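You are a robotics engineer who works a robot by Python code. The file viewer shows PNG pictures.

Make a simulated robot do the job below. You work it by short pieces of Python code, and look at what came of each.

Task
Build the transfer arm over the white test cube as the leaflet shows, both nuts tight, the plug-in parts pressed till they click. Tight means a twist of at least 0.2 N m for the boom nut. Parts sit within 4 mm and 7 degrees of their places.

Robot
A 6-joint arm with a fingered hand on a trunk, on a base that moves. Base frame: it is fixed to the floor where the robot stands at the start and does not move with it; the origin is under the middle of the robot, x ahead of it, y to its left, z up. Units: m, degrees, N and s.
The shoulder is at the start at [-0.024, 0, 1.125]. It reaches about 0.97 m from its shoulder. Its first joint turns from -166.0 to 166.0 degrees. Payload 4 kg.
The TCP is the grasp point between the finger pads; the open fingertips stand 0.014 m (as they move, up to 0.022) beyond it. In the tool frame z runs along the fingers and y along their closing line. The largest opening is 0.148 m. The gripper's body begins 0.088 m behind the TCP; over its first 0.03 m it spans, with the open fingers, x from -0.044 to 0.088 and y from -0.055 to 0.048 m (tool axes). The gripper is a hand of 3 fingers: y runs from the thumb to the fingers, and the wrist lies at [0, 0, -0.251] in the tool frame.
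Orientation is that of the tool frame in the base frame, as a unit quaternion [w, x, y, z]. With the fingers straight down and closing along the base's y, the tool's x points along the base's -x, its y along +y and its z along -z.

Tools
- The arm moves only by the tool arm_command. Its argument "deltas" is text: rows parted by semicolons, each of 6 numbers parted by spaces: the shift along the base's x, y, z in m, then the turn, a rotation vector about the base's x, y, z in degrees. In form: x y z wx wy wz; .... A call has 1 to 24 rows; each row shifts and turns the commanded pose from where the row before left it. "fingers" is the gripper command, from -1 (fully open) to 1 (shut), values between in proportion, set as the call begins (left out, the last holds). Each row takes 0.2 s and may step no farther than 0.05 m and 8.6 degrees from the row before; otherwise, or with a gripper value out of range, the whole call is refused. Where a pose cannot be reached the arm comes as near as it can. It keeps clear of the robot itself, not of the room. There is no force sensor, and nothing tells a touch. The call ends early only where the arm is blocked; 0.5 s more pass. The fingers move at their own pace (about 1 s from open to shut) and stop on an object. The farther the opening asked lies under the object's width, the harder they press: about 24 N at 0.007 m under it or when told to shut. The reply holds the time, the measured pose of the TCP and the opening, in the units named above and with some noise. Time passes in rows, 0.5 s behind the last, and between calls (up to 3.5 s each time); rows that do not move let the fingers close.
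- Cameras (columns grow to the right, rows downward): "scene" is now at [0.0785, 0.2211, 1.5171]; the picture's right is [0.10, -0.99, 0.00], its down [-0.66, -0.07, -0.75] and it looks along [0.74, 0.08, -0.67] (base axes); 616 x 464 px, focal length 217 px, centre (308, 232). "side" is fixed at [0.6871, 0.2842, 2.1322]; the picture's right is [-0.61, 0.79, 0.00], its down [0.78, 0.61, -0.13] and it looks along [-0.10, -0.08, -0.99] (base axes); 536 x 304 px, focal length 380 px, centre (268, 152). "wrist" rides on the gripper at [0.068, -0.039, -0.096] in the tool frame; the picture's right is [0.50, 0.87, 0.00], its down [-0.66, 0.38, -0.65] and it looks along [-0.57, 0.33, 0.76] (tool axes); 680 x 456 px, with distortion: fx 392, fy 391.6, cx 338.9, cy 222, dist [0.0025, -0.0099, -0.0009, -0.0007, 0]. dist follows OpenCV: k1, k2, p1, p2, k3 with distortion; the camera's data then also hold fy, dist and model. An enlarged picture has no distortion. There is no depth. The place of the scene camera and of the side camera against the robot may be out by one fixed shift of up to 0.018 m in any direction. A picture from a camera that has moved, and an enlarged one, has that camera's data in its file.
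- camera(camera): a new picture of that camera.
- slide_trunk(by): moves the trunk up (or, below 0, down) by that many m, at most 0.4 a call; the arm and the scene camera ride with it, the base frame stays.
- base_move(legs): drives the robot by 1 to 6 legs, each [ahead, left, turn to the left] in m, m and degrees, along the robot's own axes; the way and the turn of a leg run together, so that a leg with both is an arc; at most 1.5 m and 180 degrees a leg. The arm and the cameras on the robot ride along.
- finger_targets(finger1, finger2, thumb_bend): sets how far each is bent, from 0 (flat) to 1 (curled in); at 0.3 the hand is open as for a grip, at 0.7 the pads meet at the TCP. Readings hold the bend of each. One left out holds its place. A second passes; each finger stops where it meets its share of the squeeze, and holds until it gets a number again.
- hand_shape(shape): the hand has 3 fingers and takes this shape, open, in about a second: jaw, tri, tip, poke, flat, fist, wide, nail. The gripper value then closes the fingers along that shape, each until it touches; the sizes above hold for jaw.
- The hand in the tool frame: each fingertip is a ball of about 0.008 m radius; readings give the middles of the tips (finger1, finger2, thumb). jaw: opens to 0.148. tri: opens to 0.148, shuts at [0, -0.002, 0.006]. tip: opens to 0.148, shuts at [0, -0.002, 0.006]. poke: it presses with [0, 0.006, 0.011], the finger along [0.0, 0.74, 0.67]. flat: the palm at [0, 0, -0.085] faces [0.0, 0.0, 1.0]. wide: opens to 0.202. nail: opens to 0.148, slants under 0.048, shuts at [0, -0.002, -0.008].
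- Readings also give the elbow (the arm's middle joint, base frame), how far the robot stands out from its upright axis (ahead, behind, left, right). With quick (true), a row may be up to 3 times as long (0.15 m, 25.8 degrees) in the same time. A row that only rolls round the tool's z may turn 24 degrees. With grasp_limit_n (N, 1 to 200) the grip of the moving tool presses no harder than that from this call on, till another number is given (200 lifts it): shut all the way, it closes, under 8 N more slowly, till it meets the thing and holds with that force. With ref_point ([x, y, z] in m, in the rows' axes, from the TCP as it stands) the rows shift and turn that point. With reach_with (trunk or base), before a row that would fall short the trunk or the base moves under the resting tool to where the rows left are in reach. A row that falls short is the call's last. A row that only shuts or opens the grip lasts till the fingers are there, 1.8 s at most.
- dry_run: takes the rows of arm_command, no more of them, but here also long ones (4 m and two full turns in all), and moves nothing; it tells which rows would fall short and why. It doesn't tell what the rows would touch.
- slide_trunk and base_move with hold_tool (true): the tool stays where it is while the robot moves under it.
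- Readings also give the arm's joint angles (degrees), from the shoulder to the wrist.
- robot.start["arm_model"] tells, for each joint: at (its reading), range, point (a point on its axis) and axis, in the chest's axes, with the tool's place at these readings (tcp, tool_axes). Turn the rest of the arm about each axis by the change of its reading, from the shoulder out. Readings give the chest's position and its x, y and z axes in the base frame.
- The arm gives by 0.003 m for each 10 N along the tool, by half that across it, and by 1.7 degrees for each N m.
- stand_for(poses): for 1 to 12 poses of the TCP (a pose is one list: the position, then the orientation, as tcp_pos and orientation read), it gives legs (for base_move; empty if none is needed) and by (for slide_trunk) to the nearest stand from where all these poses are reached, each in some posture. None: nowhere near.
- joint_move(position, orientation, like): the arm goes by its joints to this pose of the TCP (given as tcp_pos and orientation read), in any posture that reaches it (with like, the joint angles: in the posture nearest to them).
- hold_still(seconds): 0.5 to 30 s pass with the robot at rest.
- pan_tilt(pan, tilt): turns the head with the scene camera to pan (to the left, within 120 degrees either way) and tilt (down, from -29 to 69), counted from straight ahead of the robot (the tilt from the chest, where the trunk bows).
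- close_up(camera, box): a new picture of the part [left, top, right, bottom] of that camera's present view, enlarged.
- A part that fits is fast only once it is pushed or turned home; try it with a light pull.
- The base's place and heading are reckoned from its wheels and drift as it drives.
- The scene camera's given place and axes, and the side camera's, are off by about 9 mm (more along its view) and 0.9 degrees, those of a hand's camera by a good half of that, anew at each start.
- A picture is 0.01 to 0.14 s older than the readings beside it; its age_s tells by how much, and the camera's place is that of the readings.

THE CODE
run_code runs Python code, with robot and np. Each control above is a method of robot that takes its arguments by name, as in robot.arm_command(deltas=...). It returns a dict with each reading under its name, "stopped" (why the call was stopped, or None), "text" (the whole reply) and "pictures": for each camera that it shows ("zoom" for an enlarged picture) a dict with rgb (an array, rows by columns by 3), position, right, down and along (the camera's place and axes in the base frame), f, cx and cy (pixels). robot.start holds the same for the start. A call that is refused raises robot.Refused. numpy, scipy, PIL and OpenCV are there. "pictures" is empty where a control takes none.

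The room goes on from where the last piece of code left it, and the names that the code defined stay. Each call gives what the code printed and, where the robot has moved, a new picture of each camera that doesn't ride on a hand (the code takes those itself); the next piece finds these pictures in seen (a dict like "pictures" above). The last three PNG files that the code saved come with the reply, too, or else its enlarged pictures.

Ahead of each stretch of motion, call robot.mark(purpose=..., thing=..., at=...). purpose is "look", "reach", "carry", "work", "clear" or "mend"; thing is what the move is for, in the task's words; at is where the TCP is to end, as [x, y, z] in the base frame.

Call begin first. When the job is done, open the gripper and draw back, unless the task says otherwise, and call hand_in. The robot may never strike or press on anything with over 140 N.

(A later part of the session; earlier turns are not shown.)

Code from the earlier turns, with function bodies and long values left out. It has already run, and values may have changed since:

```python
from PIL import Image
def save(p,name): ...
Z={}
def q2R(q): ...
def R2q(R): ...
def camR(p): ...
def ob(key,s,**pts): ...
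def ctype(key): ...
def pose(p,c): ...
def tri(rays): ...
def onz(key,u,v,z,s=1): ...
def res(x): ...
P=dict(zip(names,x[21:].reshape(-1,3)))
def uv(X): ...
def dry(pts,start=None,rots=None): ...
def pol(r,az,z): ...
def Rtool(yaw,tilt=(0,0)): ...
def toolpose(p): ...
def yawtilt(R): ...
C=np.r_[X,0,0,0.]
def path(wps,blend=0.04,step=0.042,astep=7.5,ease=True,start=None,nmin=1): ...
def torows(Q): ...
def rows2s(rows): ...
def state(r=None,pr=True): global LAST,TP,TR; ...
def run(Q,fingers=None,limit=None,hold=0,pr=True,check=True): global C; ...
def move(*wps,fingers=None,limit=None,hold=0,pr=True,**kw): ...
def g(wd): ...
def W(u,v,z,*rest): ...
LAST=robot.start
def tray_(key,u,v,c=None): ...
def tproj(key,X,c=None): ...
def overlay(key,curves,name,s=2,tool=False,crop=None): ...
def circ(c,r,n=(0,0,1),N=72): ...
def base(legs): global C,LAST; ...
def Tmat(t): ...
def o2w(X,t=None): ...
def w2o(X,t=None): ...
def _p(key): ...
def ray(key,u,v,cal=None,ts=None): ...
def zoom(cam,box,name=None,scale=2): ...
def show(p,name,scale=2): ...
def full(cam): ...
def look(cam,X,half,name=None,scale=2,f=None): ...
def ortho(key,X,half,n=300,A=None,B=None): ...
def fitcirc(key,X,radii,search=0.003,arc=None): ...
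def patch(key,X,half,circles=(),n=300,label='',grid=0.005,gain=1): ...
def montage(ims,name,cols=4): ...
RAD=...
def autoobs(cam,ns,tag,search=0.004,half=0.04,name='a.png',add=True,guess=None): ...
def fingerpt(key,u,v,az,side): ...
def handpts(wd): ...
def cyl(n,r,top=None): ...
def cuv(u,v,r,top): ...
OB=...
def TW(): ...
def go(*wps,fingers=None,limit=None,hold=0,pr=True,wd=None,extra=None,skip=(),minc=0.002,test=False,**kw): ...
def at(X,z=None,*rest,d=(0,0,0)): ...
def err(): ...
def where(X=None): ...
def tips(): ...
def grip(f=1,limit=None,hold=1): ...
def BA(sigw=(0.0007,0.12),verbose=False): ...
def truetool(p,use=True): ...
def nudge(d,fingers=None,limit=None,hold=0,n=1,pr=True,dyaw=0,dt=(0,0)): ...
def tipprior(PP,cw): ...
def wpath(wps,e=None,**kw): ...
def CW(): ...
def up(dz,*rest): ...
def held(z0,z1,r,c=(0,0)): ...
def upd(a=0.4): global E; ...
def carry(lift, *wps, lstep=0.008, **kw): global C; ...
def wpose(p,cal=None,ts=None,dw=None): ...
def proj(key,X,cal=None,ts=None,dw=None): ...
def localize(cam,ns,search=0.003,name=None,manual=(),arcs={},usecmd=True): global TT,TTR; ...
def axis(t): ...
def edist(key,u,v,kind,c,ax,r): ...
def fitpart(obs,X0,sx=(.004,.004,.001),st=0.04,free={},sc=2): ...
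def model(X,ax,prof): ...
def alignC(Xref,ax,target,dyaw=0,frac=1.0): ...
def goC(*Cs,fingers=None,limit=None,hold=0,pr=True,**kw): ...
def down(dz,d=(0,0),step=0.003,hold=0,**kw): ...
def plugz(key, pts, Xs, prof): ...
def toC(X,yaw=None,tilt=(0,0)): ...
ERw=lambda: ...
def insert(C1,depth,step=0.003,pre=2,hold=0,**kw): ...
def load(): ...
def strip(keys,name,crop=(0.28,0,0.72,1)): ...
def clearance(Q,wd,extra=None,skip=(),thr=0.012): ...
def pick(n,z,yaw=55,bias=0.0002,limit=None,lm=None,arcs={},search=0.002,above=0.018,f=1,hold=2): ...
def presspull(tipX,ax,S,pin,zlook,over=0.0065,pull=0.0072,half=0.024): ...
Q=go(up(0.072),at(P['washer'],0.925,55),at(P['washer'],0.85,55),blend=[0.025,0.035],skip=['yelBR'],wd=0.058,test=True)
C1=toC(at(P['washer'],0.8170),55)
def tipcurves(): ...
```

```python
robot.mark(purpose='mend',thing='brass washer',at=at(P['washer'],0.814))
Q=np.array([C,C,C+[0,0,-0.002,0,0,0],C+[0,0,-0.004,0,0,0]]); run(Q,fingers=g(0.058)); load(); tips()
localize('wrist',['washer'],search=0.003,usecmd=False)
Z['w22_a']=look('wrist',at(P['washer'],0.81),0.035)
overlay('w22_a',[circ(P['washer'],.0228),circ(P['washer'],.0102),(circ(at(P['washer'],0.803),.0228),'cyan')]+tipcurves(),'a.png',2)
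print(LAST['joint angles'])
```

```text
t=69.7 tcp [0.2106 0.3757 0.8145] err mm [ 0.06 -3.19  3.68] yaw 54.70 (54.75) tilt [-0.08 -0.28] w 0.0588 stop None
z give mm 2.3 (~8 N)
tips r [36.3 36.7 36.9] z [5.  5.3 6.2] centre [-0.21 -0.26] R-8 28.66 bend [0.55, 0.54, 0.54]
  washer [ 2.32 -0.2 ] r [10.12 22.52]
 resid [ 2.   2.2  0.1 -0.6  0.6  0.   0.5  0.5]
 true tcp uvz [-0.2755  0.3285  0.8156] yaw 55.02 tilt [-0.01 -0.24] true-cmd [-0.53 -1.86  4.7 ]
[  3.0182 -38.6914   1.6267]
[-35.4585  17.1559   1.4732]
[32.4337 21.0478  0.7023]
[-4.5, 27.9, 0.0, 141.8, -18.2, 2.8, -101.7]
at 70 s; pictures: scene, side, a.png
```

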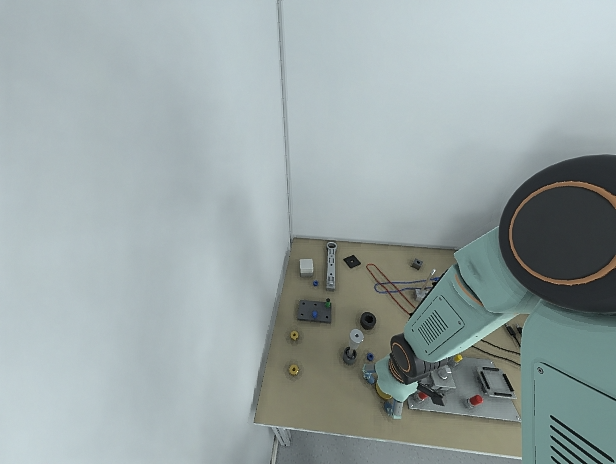

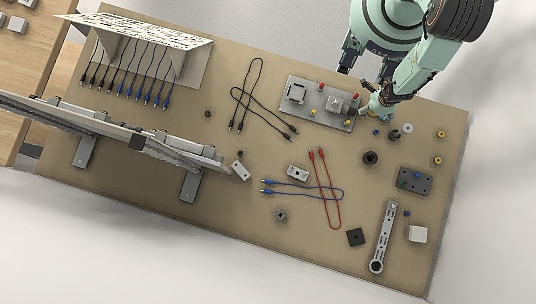

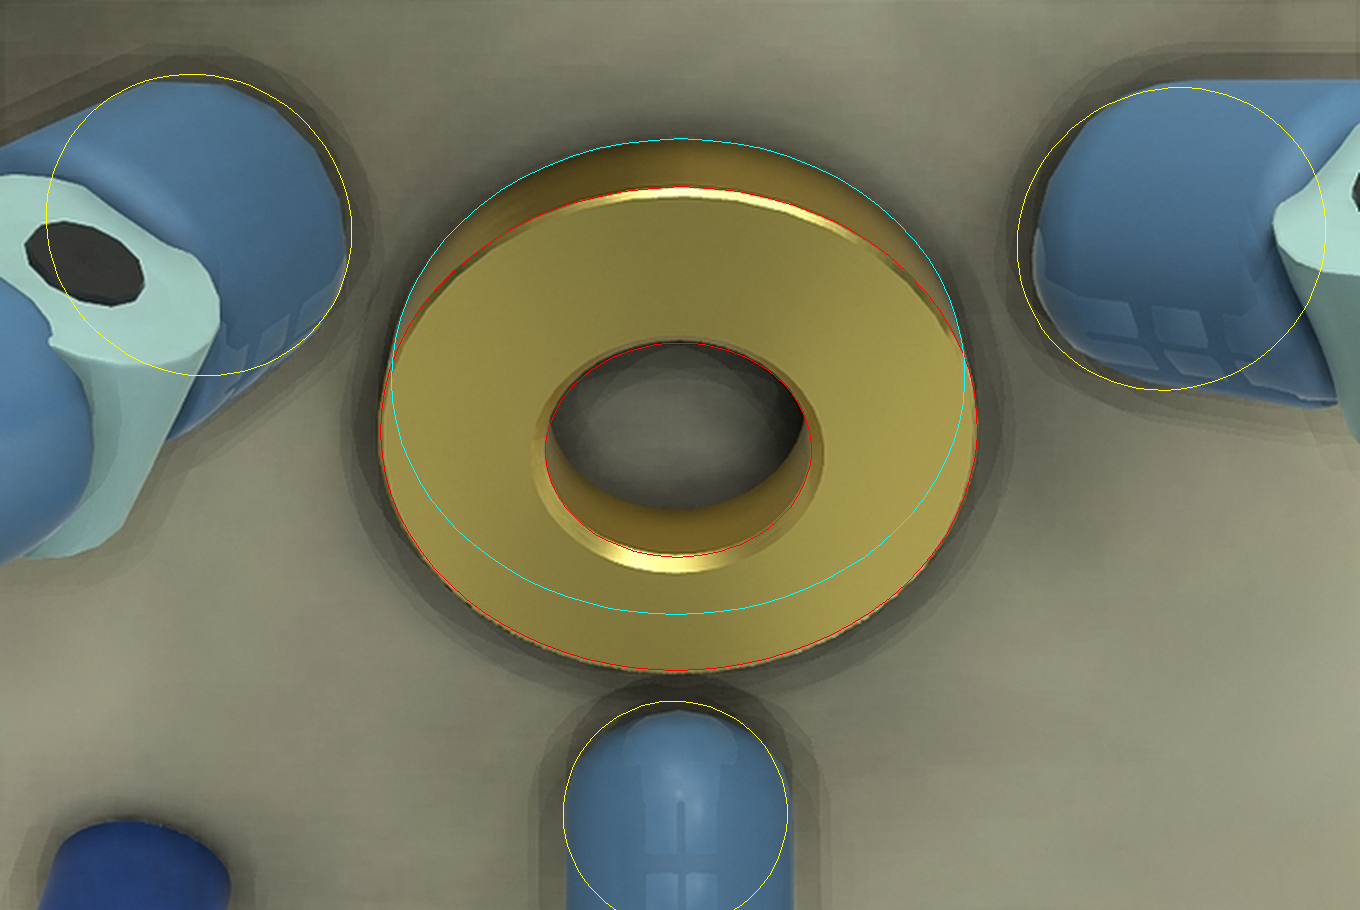

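```python
grip(limit=6,hold=3); load()
Z['w22_a']=look('wrist',at(P['washer'],0.81),0.035)
localize('wrist',['washer'],search=0.003,usecmd=False)
overlay('w22_a',[circ(P['washer'],.0228),circ(P['washer'],.0102),(circ(at(P['washer'],0.803),.0228),'cyan')]+tipcurves(),'a.png',1.5)
```

```text
t=70.8 tcp [0.208  0.3759 0.8153] err mm [-2.48 -3.04  4.44] yaw 54.50 (54.75) tilt [-0.09 -0.15] w 0.0527 stop None
tips r [34.1 38.2 31.7] z [4.5 5.2 5.3] centre [-2.28  3.05] R-8 26.85 bend [0.56, 0.54, 0.57]
z give mm 2.5 (~8 N)
  washer [-1.35 -0.8 ] r [10.2  22.68]
 resid [-2.2  0.1  0.  -0.  -0.6 -0.  -0.6  0. ]
 true tcp uvz [-0.2741  0.3271  0.8149] yaw 54.74 tilt [-0.09 -0.2 ] true-cmd [-1.36 -3.71  4.03]
[  4.4592 -37.8635   1.51  ]
[-34.1568  18.5833   0.854 ]
[29.3108 17.0789  0.9261]
at 71 s; pictures: scene, side, a.png
```

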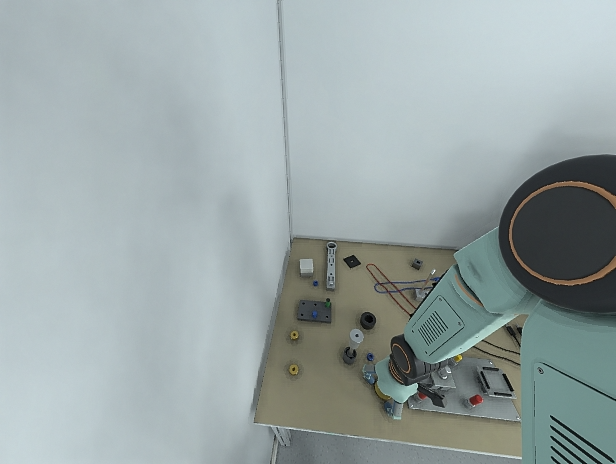

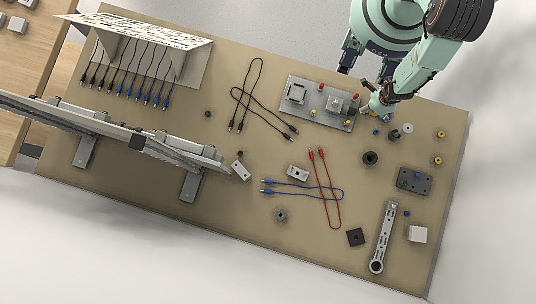

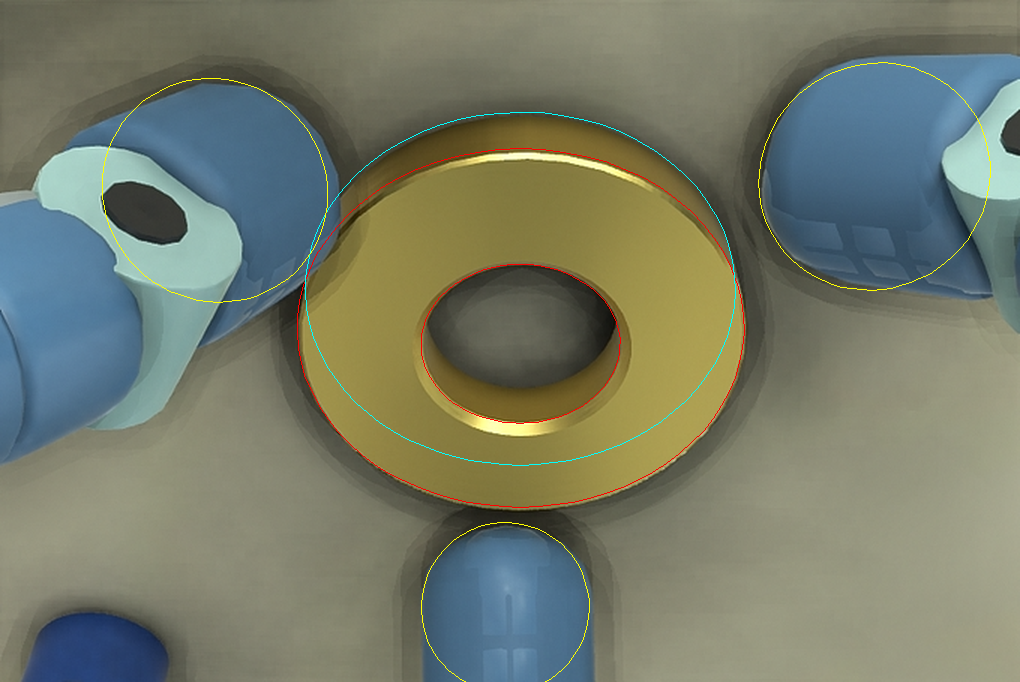

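```python
grip(limit=12,hold=3); load()
Z['w22_a']=look('wrist',at(P['washer'],0.81),0.035)
localize('wrist',['washer'],search=0.003,usecmd=False)
overlay('w22_a',[circ(P['washer'],.0228),circ(P['washer'],.0102),(circ(at(P['washer'],0.803),.0228),'cyan')]+tipcurves(),'a.png',1.5)
```

```text
t=71.7 tcp [0.2091 0.3778 0.8135] err mm [-1.41 -1.14  2.69] yaw 54.46 (54.75) tilt [ 0.21 -0.41] w 0.0447 stop None
tips r [25.  33.8 22. ] z [2.8 4.6 4.1] centre [-4.82  4.94] R-8 19.3 bend [0.61, 0.57, 0.6]
z give mm 0.9 (~3 N)
  washer [-2.41 -2.57] r [10.32 22.88]
 resid [-4.1  0.3  0.1 -0.1 -0.7 -0.  -0.7  0.1]
 true tcp uvz [-0.2742  0.3304  0.8134] yaw 54.70 tilt [ 0.22 -0.47] true-cmd [ 1.7  -2.44  2.59]
[  1.7418 -25.5838   1.6101]
[-30.822   19.0491   0.2303]
[20.7144 15.6036  0.6657]
at 72 s; pictures: scene, side, a.png
```

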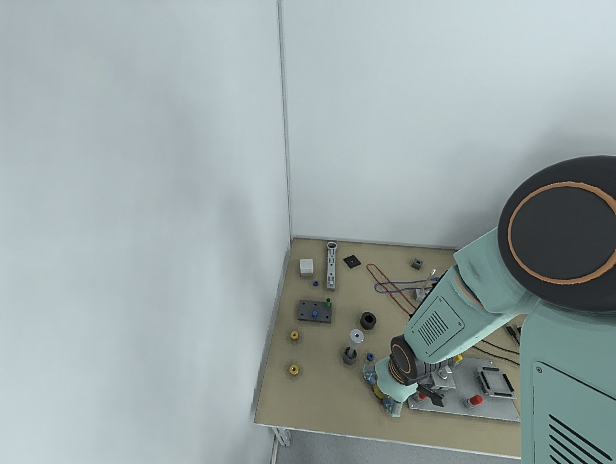

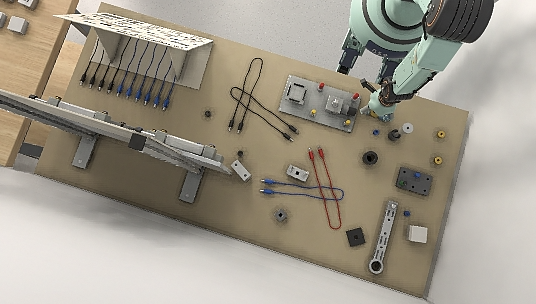

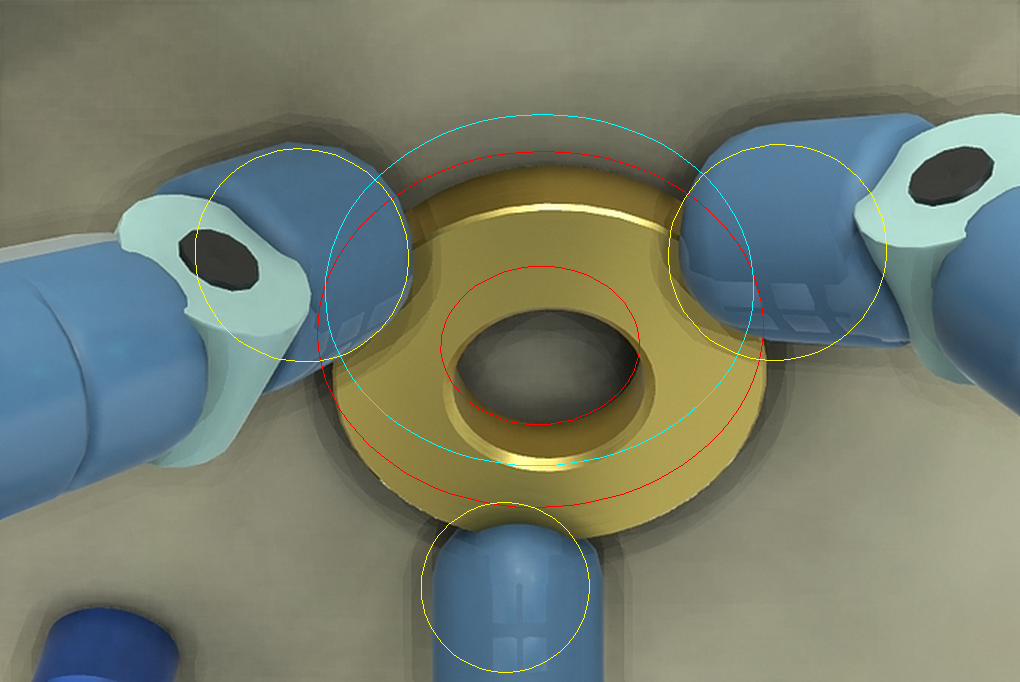

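```python
robot.mark(purpose='carry',thing='brass washer',at=at(P['shaft'],0.866))
down(-0.02,step=0.005); tips()
localize('wrist',[])
Z['w23_a']=look('wrist',TT+[0,0,-0.006],0.032,'a.png')
```

```text
t=73.0 tcp [0.2115 0.3753 0.8333] err mm [ 1.02 -3.56  2.47] yaw 54.57 (54.75) tilt [-0.23 -0.21] w 0.0245 stop None
tips r [19.3 22.1 16.1] z [5.  5.2 4.8] centre [-1.5   3.15] R-8 11.34 bend [0.64, 0.63, 0.64]
 resid [ 0. -0.  0.  0.  0.  0.]
 true tcp uvz [-0.2733  0.3295  0.8326] yaw 54.86 tilt [-0.23 -0.21] true-cmd [ 1.19 -3.62  1.72]
at 73 s; pictures: scene, side, a.png
```

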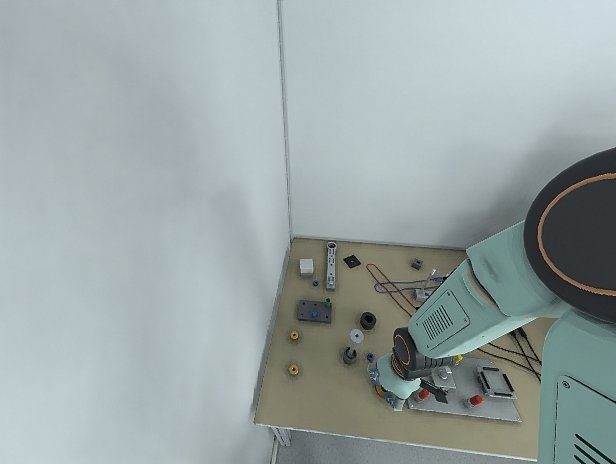

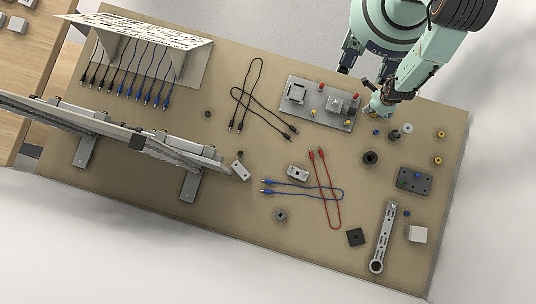

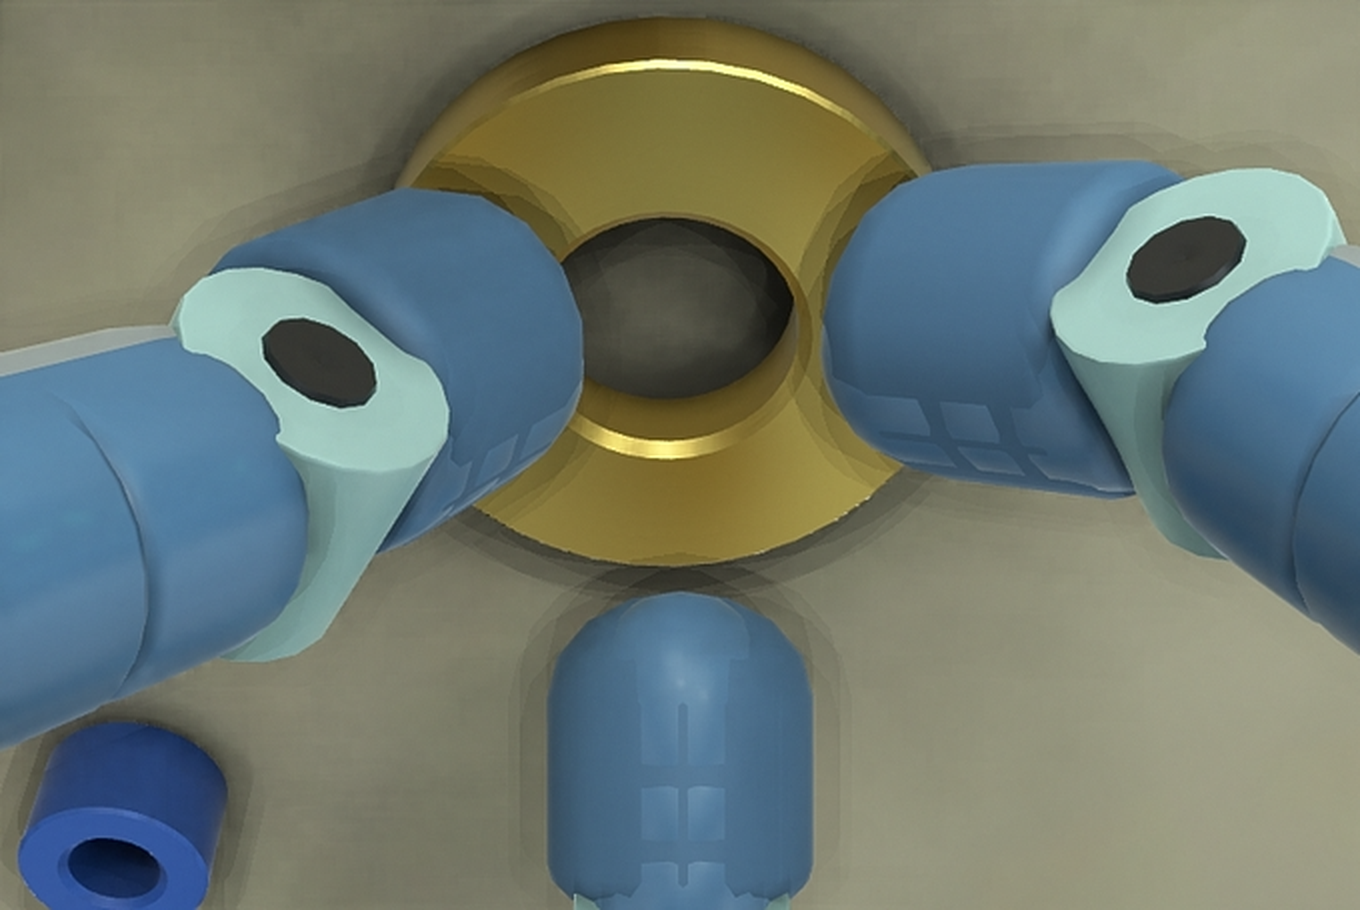

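```python
robot.mark(purpose='mend',thing='brass washer',at=at(P['washer'],0.88))
Q=wpath([up(0.05,66)]); print(clearance(np.array([Q[-1],Q[-1]]),0.148,thr=0.02))
run(Q,fingers=g(0.05),limit=200)
r=robot.hand_shape(shape='nail'); state(r); tips()
go(at(P['washer'],0.88,66),at(P['washer'],0.845,60),fingers=g(0.048),test=True)
r=run(np.array([C,C]),fingers=g(0.048)); tips(); print(r['text'])
Z['w24']=full('wrist'); show('w24','a.png',2)
Z['s24']=look('scene',TP,0.05,'b.png',1.5)
```

```text
{}
t=74.1 tcp [0.2108 0.3766 0.8823] err mm [ 0.24 -2.27  1.4 ] yaw 65.66 (65.69) tilt [-0.4  -0.03] w 0.0484 stop None
t=75.0 tcp [0.2105 0.3765 0.8824] err mm [ 0.   -2.45  1.51] yaw 65.58 (65.69) tilt [-0.4  0. ] w 0.1389 stop None
tips r [80.8 81.1 81.3] z [6.2 6.4 5.9] centre [-0.13 -0.24] R-8 73.06 bend [0.31, 0.31, 0.32]
3 rows; near: {}
t=77.5 tcp [0.2105 0.3765 0.8824] err mm [ 0.   -2.45  1.51] yaw 65.58 (65.69) tilt [-0.4 -0. ] w 0.0475 stop None
tips r [29.1 29.  31.7] z [-9.1 -8.4 -7.5] centre [ 0.05 -1.76] R-8 21.94 bend [0.63, 0.63, 0.5]
clock: 77.5
tcp_pos: [0.2115, 0.376, 0.8819]
orientation: [-0.002, -0.543, 0.84, -0.003]
width: 0.0475
shape: nail
bend: [0.63, 0.63, 0.5]
fingertips: [[0.025, 0.0148, -0.0091], [-0.0256, 0.0137, -0.0084], [0.0002, -0.0317, -0.0075]]
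joint angles: [-4.7, 15.0, 0.0, 142.6, -4.1, 15.1, -126.7]
elbow: [0.0984, 0.3231, 1.455]
joints allow a turn about the tool's z of: [300.0, -40.0]
trunk travel left (down, up): [-0.275, 0.042]
robot x, y, heading: [-0.0453, 0.2573, 20.5]
stands out: [0.341, 0.278, 0.33, 0.26]
chest position: [-0.0927, 0.2402, 1.13]
chest axes: [[0.9296, 0.3439, -0.1322], [-0.347, 0.9379, 0.0], [0.124, 0.0459, 0.9912]]
head pan, tilt: [6.0, 41.8]
at 78 s; pictures: scene, side, a.png, b.png
```

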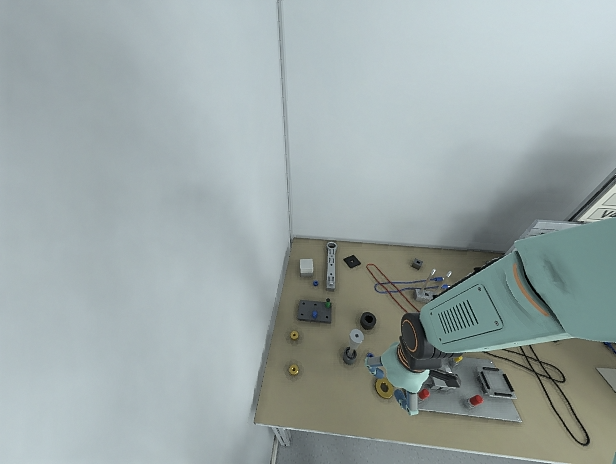

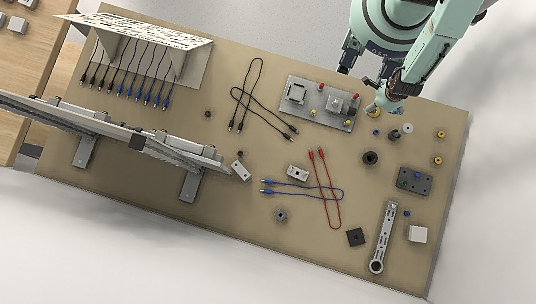

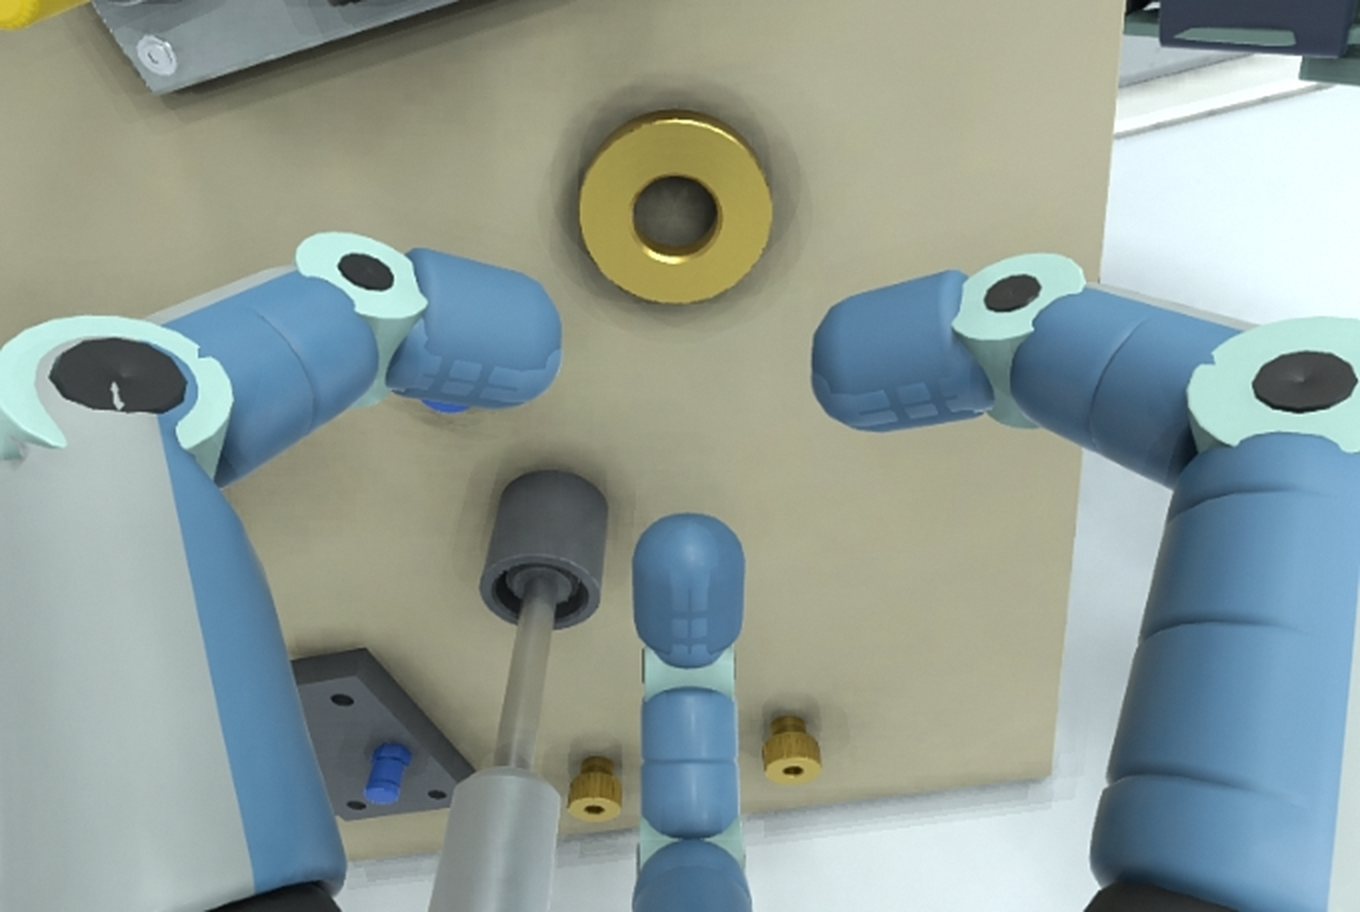

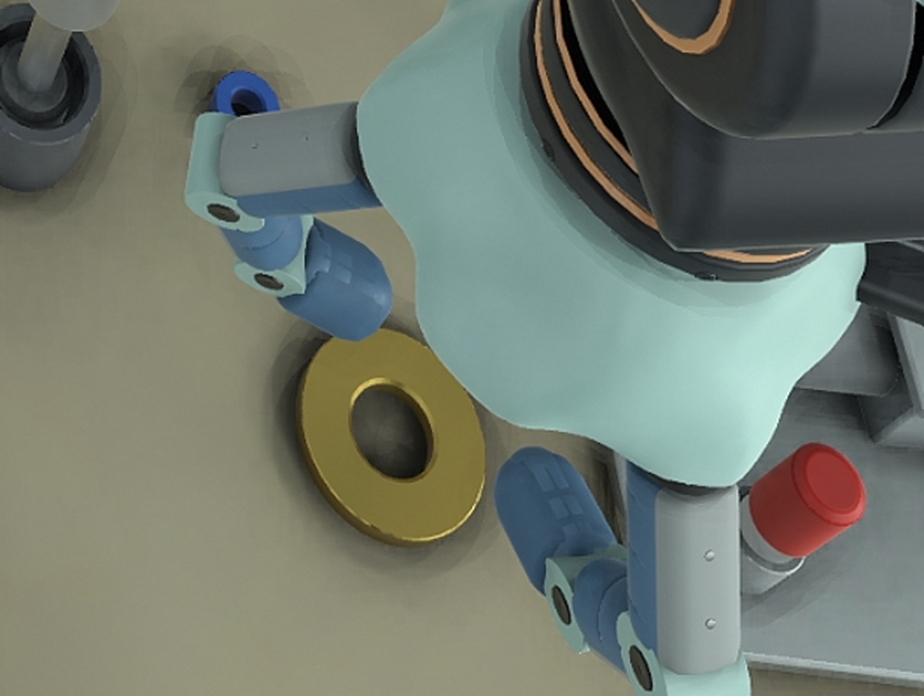

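```python
localize('wrist',['nut1','nut2'],search=0.003)
kk=look('wrist',P['washer'],0.035); Z['tmp']=kk
c,r=fitcirc('tmp',P['washer'],RAD['washer'],0.009); print(uv(c-P['washer'])*1e3,r); P['washer_old']=P['washer'].copy(); P['washer2']=c; RAD['washer2']=RAD['washer']
go(at(c,0.845,60),fingers=g(0.056),wd=0.08); tips(); print(LAST['joint angles'])
Z['w25']=full('wrist'); show('w25','a.png',1.5)
```

```text
nut1 [ 1.23 -0.11] r [ 4.13 11.92]
  nut2 [ 1.12 -0.21] r [ 4.09 11.92]
 resid [ 0.5  0.7  0.  -0.6  0.7 -0.1 -0.3  0.4  0.5 -0.1]
 true tcp uvz [-0.2747  0.329   0.8826] yaw 65.92 tilt [-0.34  0.05] true-cmd [ 0.21 -2.49  1.76]
[0.3516 2.5664 0.    ] [np.float64(0.0102), np.float64(0.02284)]
3 rows; near: {'motor': 6.8}
t=78.6 tcp [0.2131 0.3765 0.8446] err mm [ 1.23 -3.88  1.18] yaw 60.02 (59.69) tilt [-0.34 -0.11] w 0.054 stop None
tips r [35.8 35.8 35.9] z [-4.4 -4.  -3. ] centre [-0.01 -0.05] R-8 27.85 bend [0.57, 0.57, 0.47]
[-4.6, 22.3, 0.0, 142.0, -7.1, 8.3, -118.1]
at 79 s; pictures: scene, side, a.png
```

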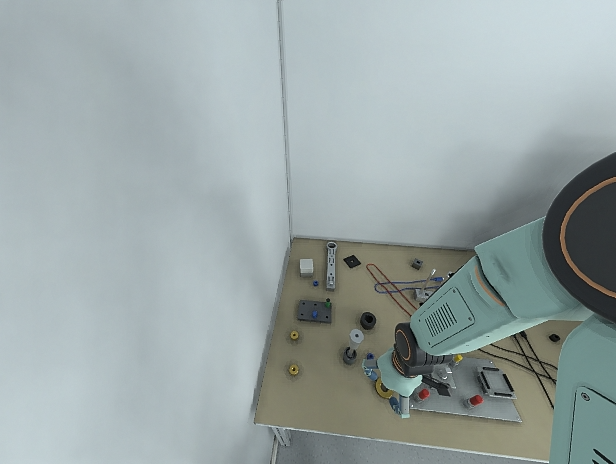

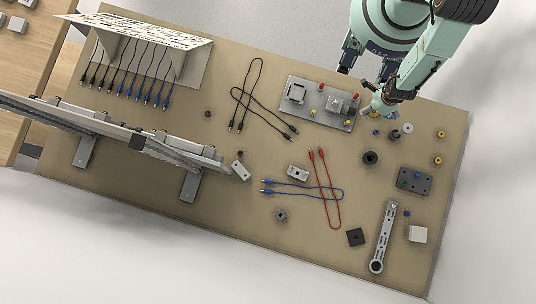

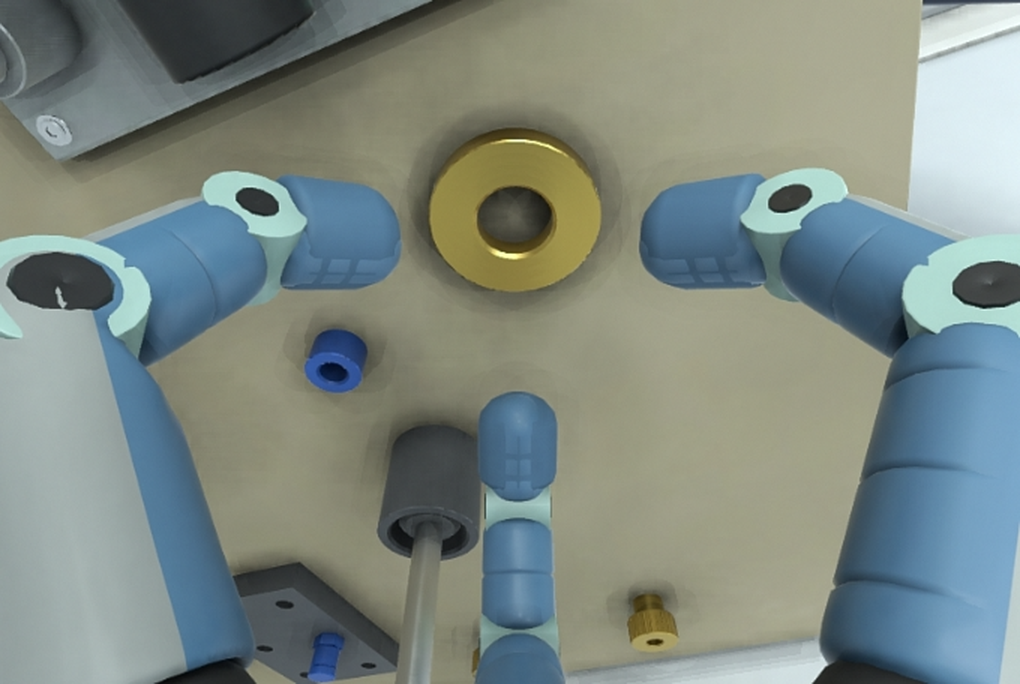

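```python
print('nail f1',fingerpt('w24',506,146,30,-1),fingerpt('w24',652.5,190,30,-1),'th',fingerpt('w24',183,135.5,270,1),fingerpt('w24',59,187,270,1))
e0=err(); r=robot.slide_trunk(by=-0.05,hold_tool=True); state(r); print(r['text'])
localize('wrist',['washer2','blueA','nut1'],search=0.004,usecmd=False)
```

```text
nail f1 [ 0.0494 -0.0207] [ 0.0652 -0.049 ] th [ 0.0516 -0.0174] [ 0.0644 -0.0473]
t=80.0 tcp [0.2123 0.3776 0.8453] err mm [ 0.41 -2.8   1.86] yaw 60.06 (59.69) tilt [-0.35 -0.18] w 0.054 stop None
clock: 80.0
tcp_pos: [0.2141, 0.3769, 0.8456]
orientation: [0.0, -0.5, 0.866, -0.003]
width: 0.054
shape: nail
bend: [0.57, 0.57, 0.47]
fingertips: [[0.0313, 0.0174, -0.0044], [-0.0311, 0.0178, -0.004], [0.0005, -0.0359, -0.003]]
joint angles: [-4.6, 11.0, 0.0, 140.3, -3.6, 19.2, -121.8]
elbow: [0.079, 0.3134, 1.4082]
trunk travel left (down, up): [-0.225, 0.092]
robot x, y, heading: [-0.0452, 0.2573, 20.5]
stands out: [0.34, 0.302, 0.33, 0.26]
chest position: [-0.1032, 0.235, 1.0778]
chest axes: [[0.9244, 0.342, -0.1686], [-0.347, 0.9379, 0.0], [0.1582, 0.0585, 0.9857]]
head pan, tilt: [6.0, 41.8]
  washer2 [ 0.08 -1.09] r [10.16 22.68]
  blueA [ 1.   -1.95] r [4.34 9.04]
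  nut1 [ 3.   -1.66] r [ 3.97 11.88]
 resid [ 0.   1.1 -0.4 -0.9 -0.5  0.1  0.1 -1.3  0.4  1.6 -0.4  0.1]
 true tcp uvz [-0.2751  0.3319  0.8462] yaw 60.31 tilt [-0.26 -0.22] true-cmd [ 1.42 -2.61  2.75]
at 80 s; pictures: scene, side, 403_zoom.png, 404_zoom.png, 405_zoom.png
```

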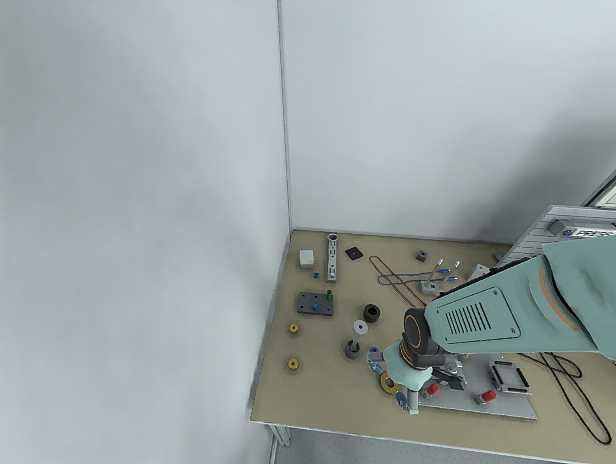

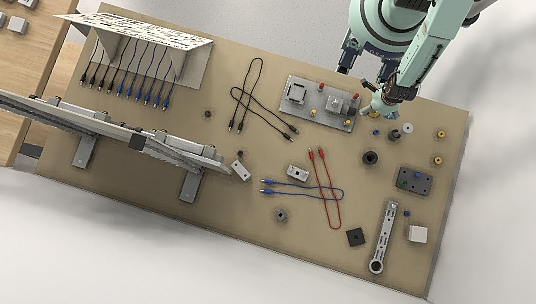

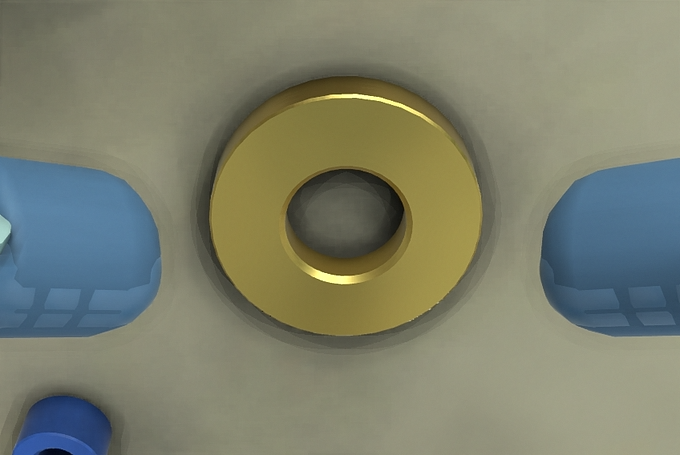

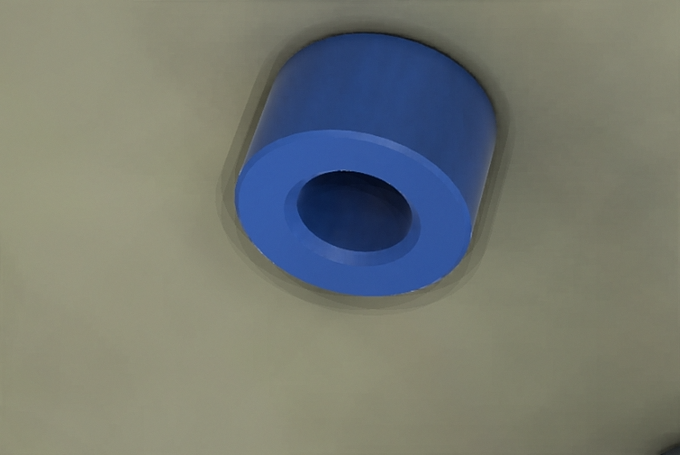

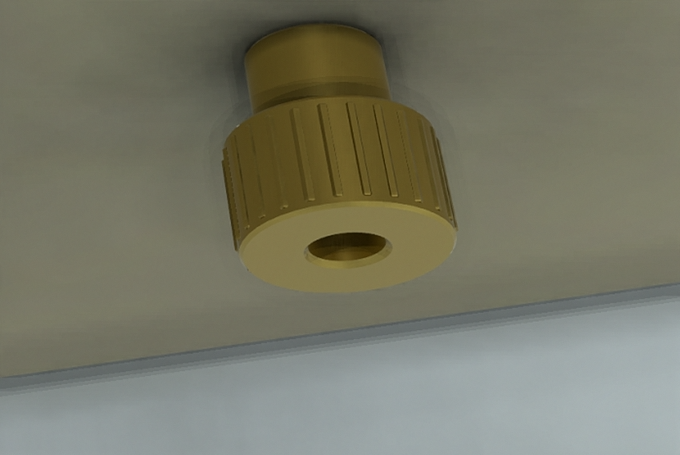

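```python
def blank(): Image.new('RGB',(8,8)).save('n.png')
localize('wrist',['washer2'],search=0.004)
robot.mark(purpose='reach',thing='brass washer',at=at(P['washer2'],0.803))
C1=toC(at(P['washer2'],0.8025),75); print(C1-C)
goC(C1+[0,0,0.018,0,0,0],C1,step=0.012,blend=0.006,fingers=g(0.052)); load(); tips()
localize('wrist',['washer2','nut1'],search=0.004,usecmd=False)
Z['w26_a']=look('wrist',at(P['washer2'],0.81),0.035,'a.png',1.5)
```

```text
washer2 [ 0.08 -1.09] r [10.16 22.68]
 resid [-0.3  0.9  0.2 -0.4 -0.1 -0.  -0.1  0.3]
 true tcp uvz [-0.2751  0.3318  0.8456] yaw 60.34 tilt [-0.31 -0.19] true-cmd [ 1.38 -2.6   2.15]
[-0.0003 -0.0006 -0.0431 14.6606  0.3116  0.1948]
t=81.4 tcp [0.211  0.3778 0.8044] err mm [-0.53 -1.96  4.09] yaw 74.47 (74.35) tilt [0.02 0.33] w 0.0506 stop None
z give mm 2.0 (~7 N)
tips r [34.3 33.8 34. ] z [-6.5 -6.  -5.6] centre [0.32 0.03] R-8 26.04 bend [0.59, 0.59, 0.44]
  washer2 [-1.11 -1.27] r [10.28 22.84]
  nut1 [ 0.87 -2.75] r [ 4.01 12.  ]
 resid [-0.5  0.2 -0.7 -1.  -1.5  2.   0.7 -0.3 -0.7  0.3]
 true tcp uvz [-0.2749  0.3312  0.8045] yaw 74.51 tilt [0.11 0.37] true-cmd [ 1.18 -2.44  4.12]
at 81 s; pictures: scene, side, a.png
```

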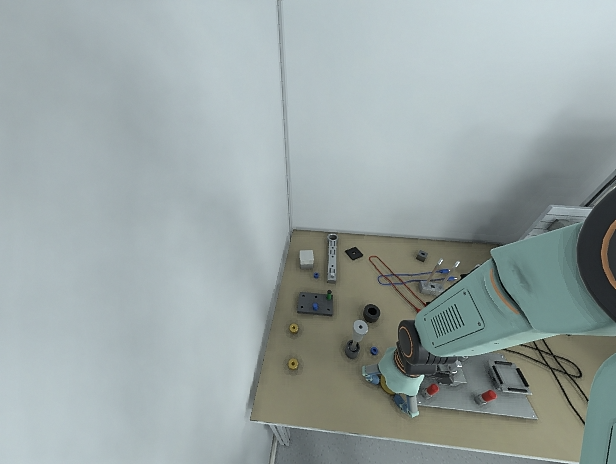

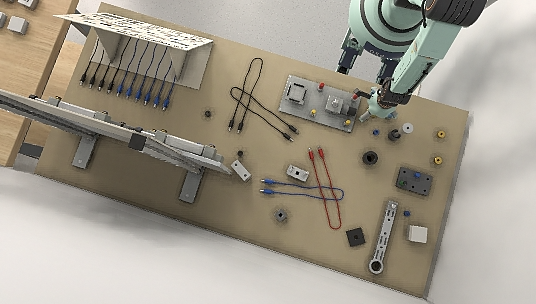

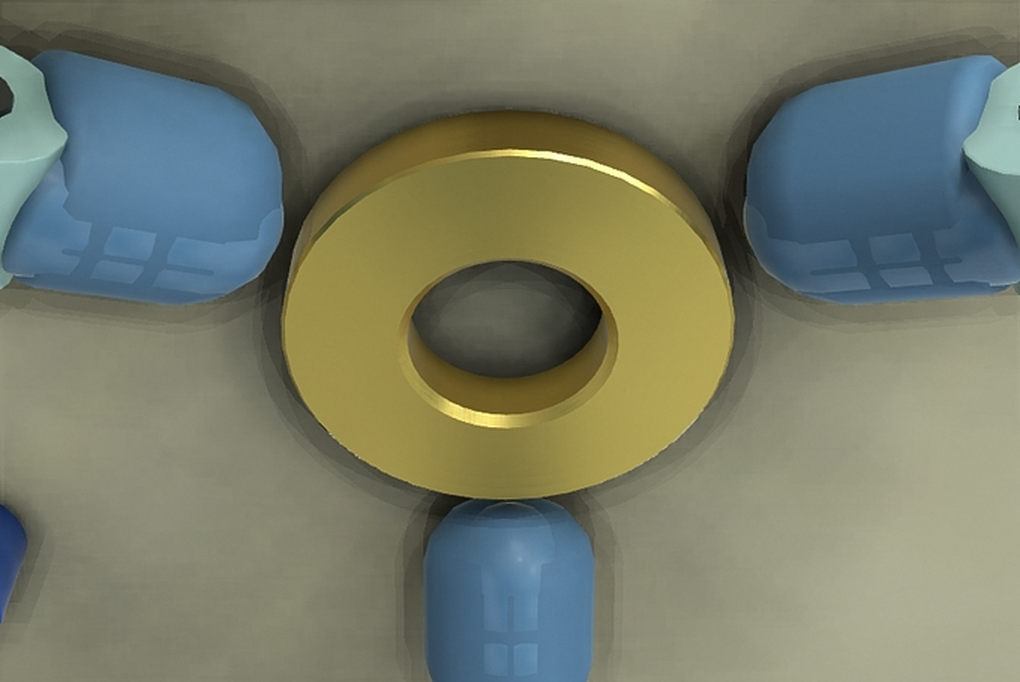

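```python
Q=np.array([C,C,C+[0,0,-0.001,0,0,0],C+[0,0,-0.0015,0,0,0],C+[0,0,-0.0015,0,0,0]]); run(Q,fingers=1,limit=6); load(); tips()
Z['w27_a']=look('wrist',at(P['washer2'],0.81),0.035,'a.png',1.5)
```

```text
t=82.8 tcp [0.2122 0.3771 0.8027] err mm [ 0.72 -2.73  3.86] yaw 74.35 (74.35) tilt [0.01 0.27] w 0.0441 stop None
z give mm 1.9 (~6 N)
tips r [25.5 26.1 29.5] z [-8.8 -9.2 -8.3] centre [-0.29 -2.45] R-8 19.05 bend [0.65, 0.64, 0.5]
at 83 s; pictures: scene, side, a.png
```

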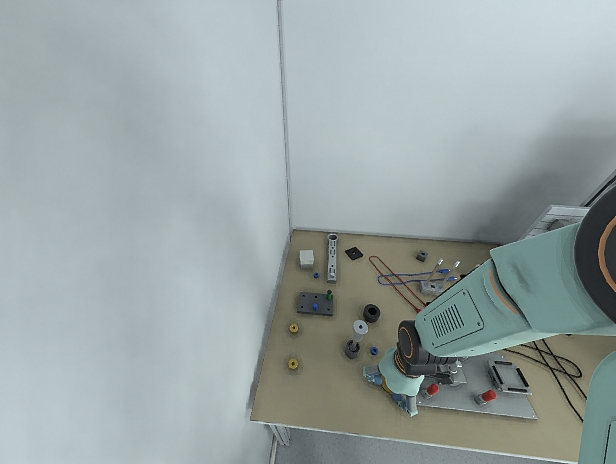

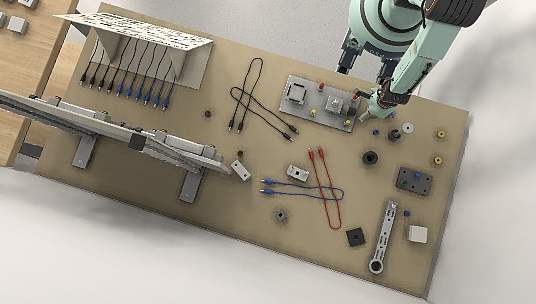

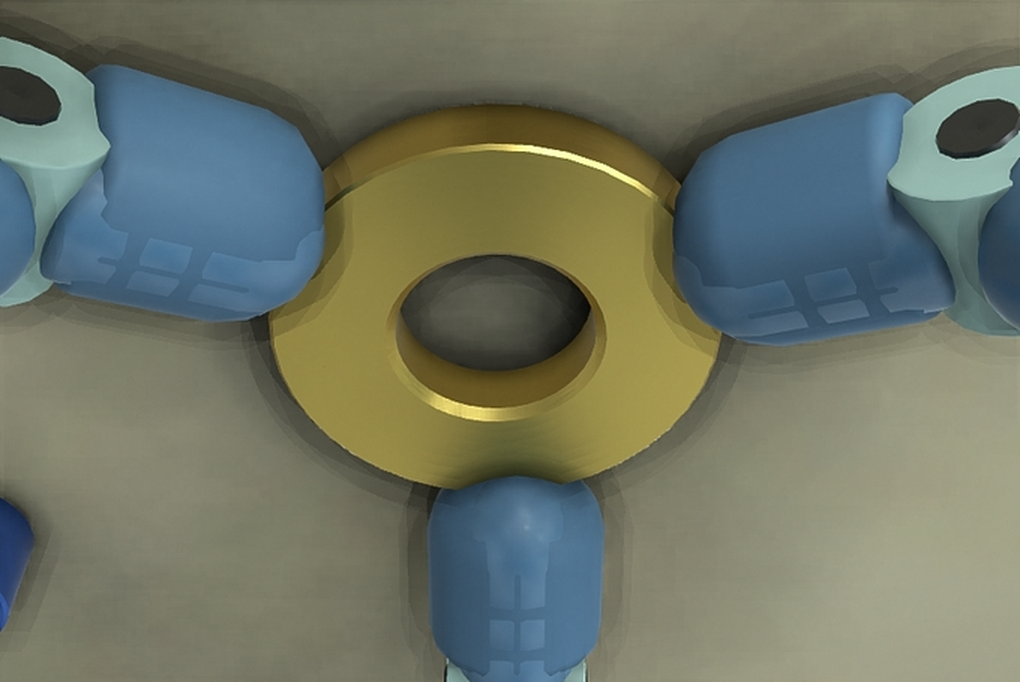

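```python
robot.mark(purpose='carry',thing='brass washer',at=at(P['shaft'],0.855))
down(-0.016,step=0.008); tips()
localize('wrist',[])
Z['w28_a']=look('wrist',TT+[0,0,0.006],0.035,'a.png',1.5)
```

```text
t=83.6 tcp [0.2127 0.3773 0.8175] err mm [ 1.19 -2.51  2.63] yaw 74.44 (74.35) tilt [0.16 0.16] w 0.0435 stop None
tips r [25.5 26.1 30.4] z [-8.8 -9.2 -9.1] centre [-0.28 -3.02] R-8 19.38 bend [0.66, 0.65, 0.5]
 resid [ 0. -0.  0.  0.  0.  0.]
 true tcp uvz [-0.274   0.331   0.8169] yaw 74.72 tilt [0.16 0.16] true-cmd [ 1.35 -3.26  2.08]
at 84 s; pictures: scene, side, a.png
```

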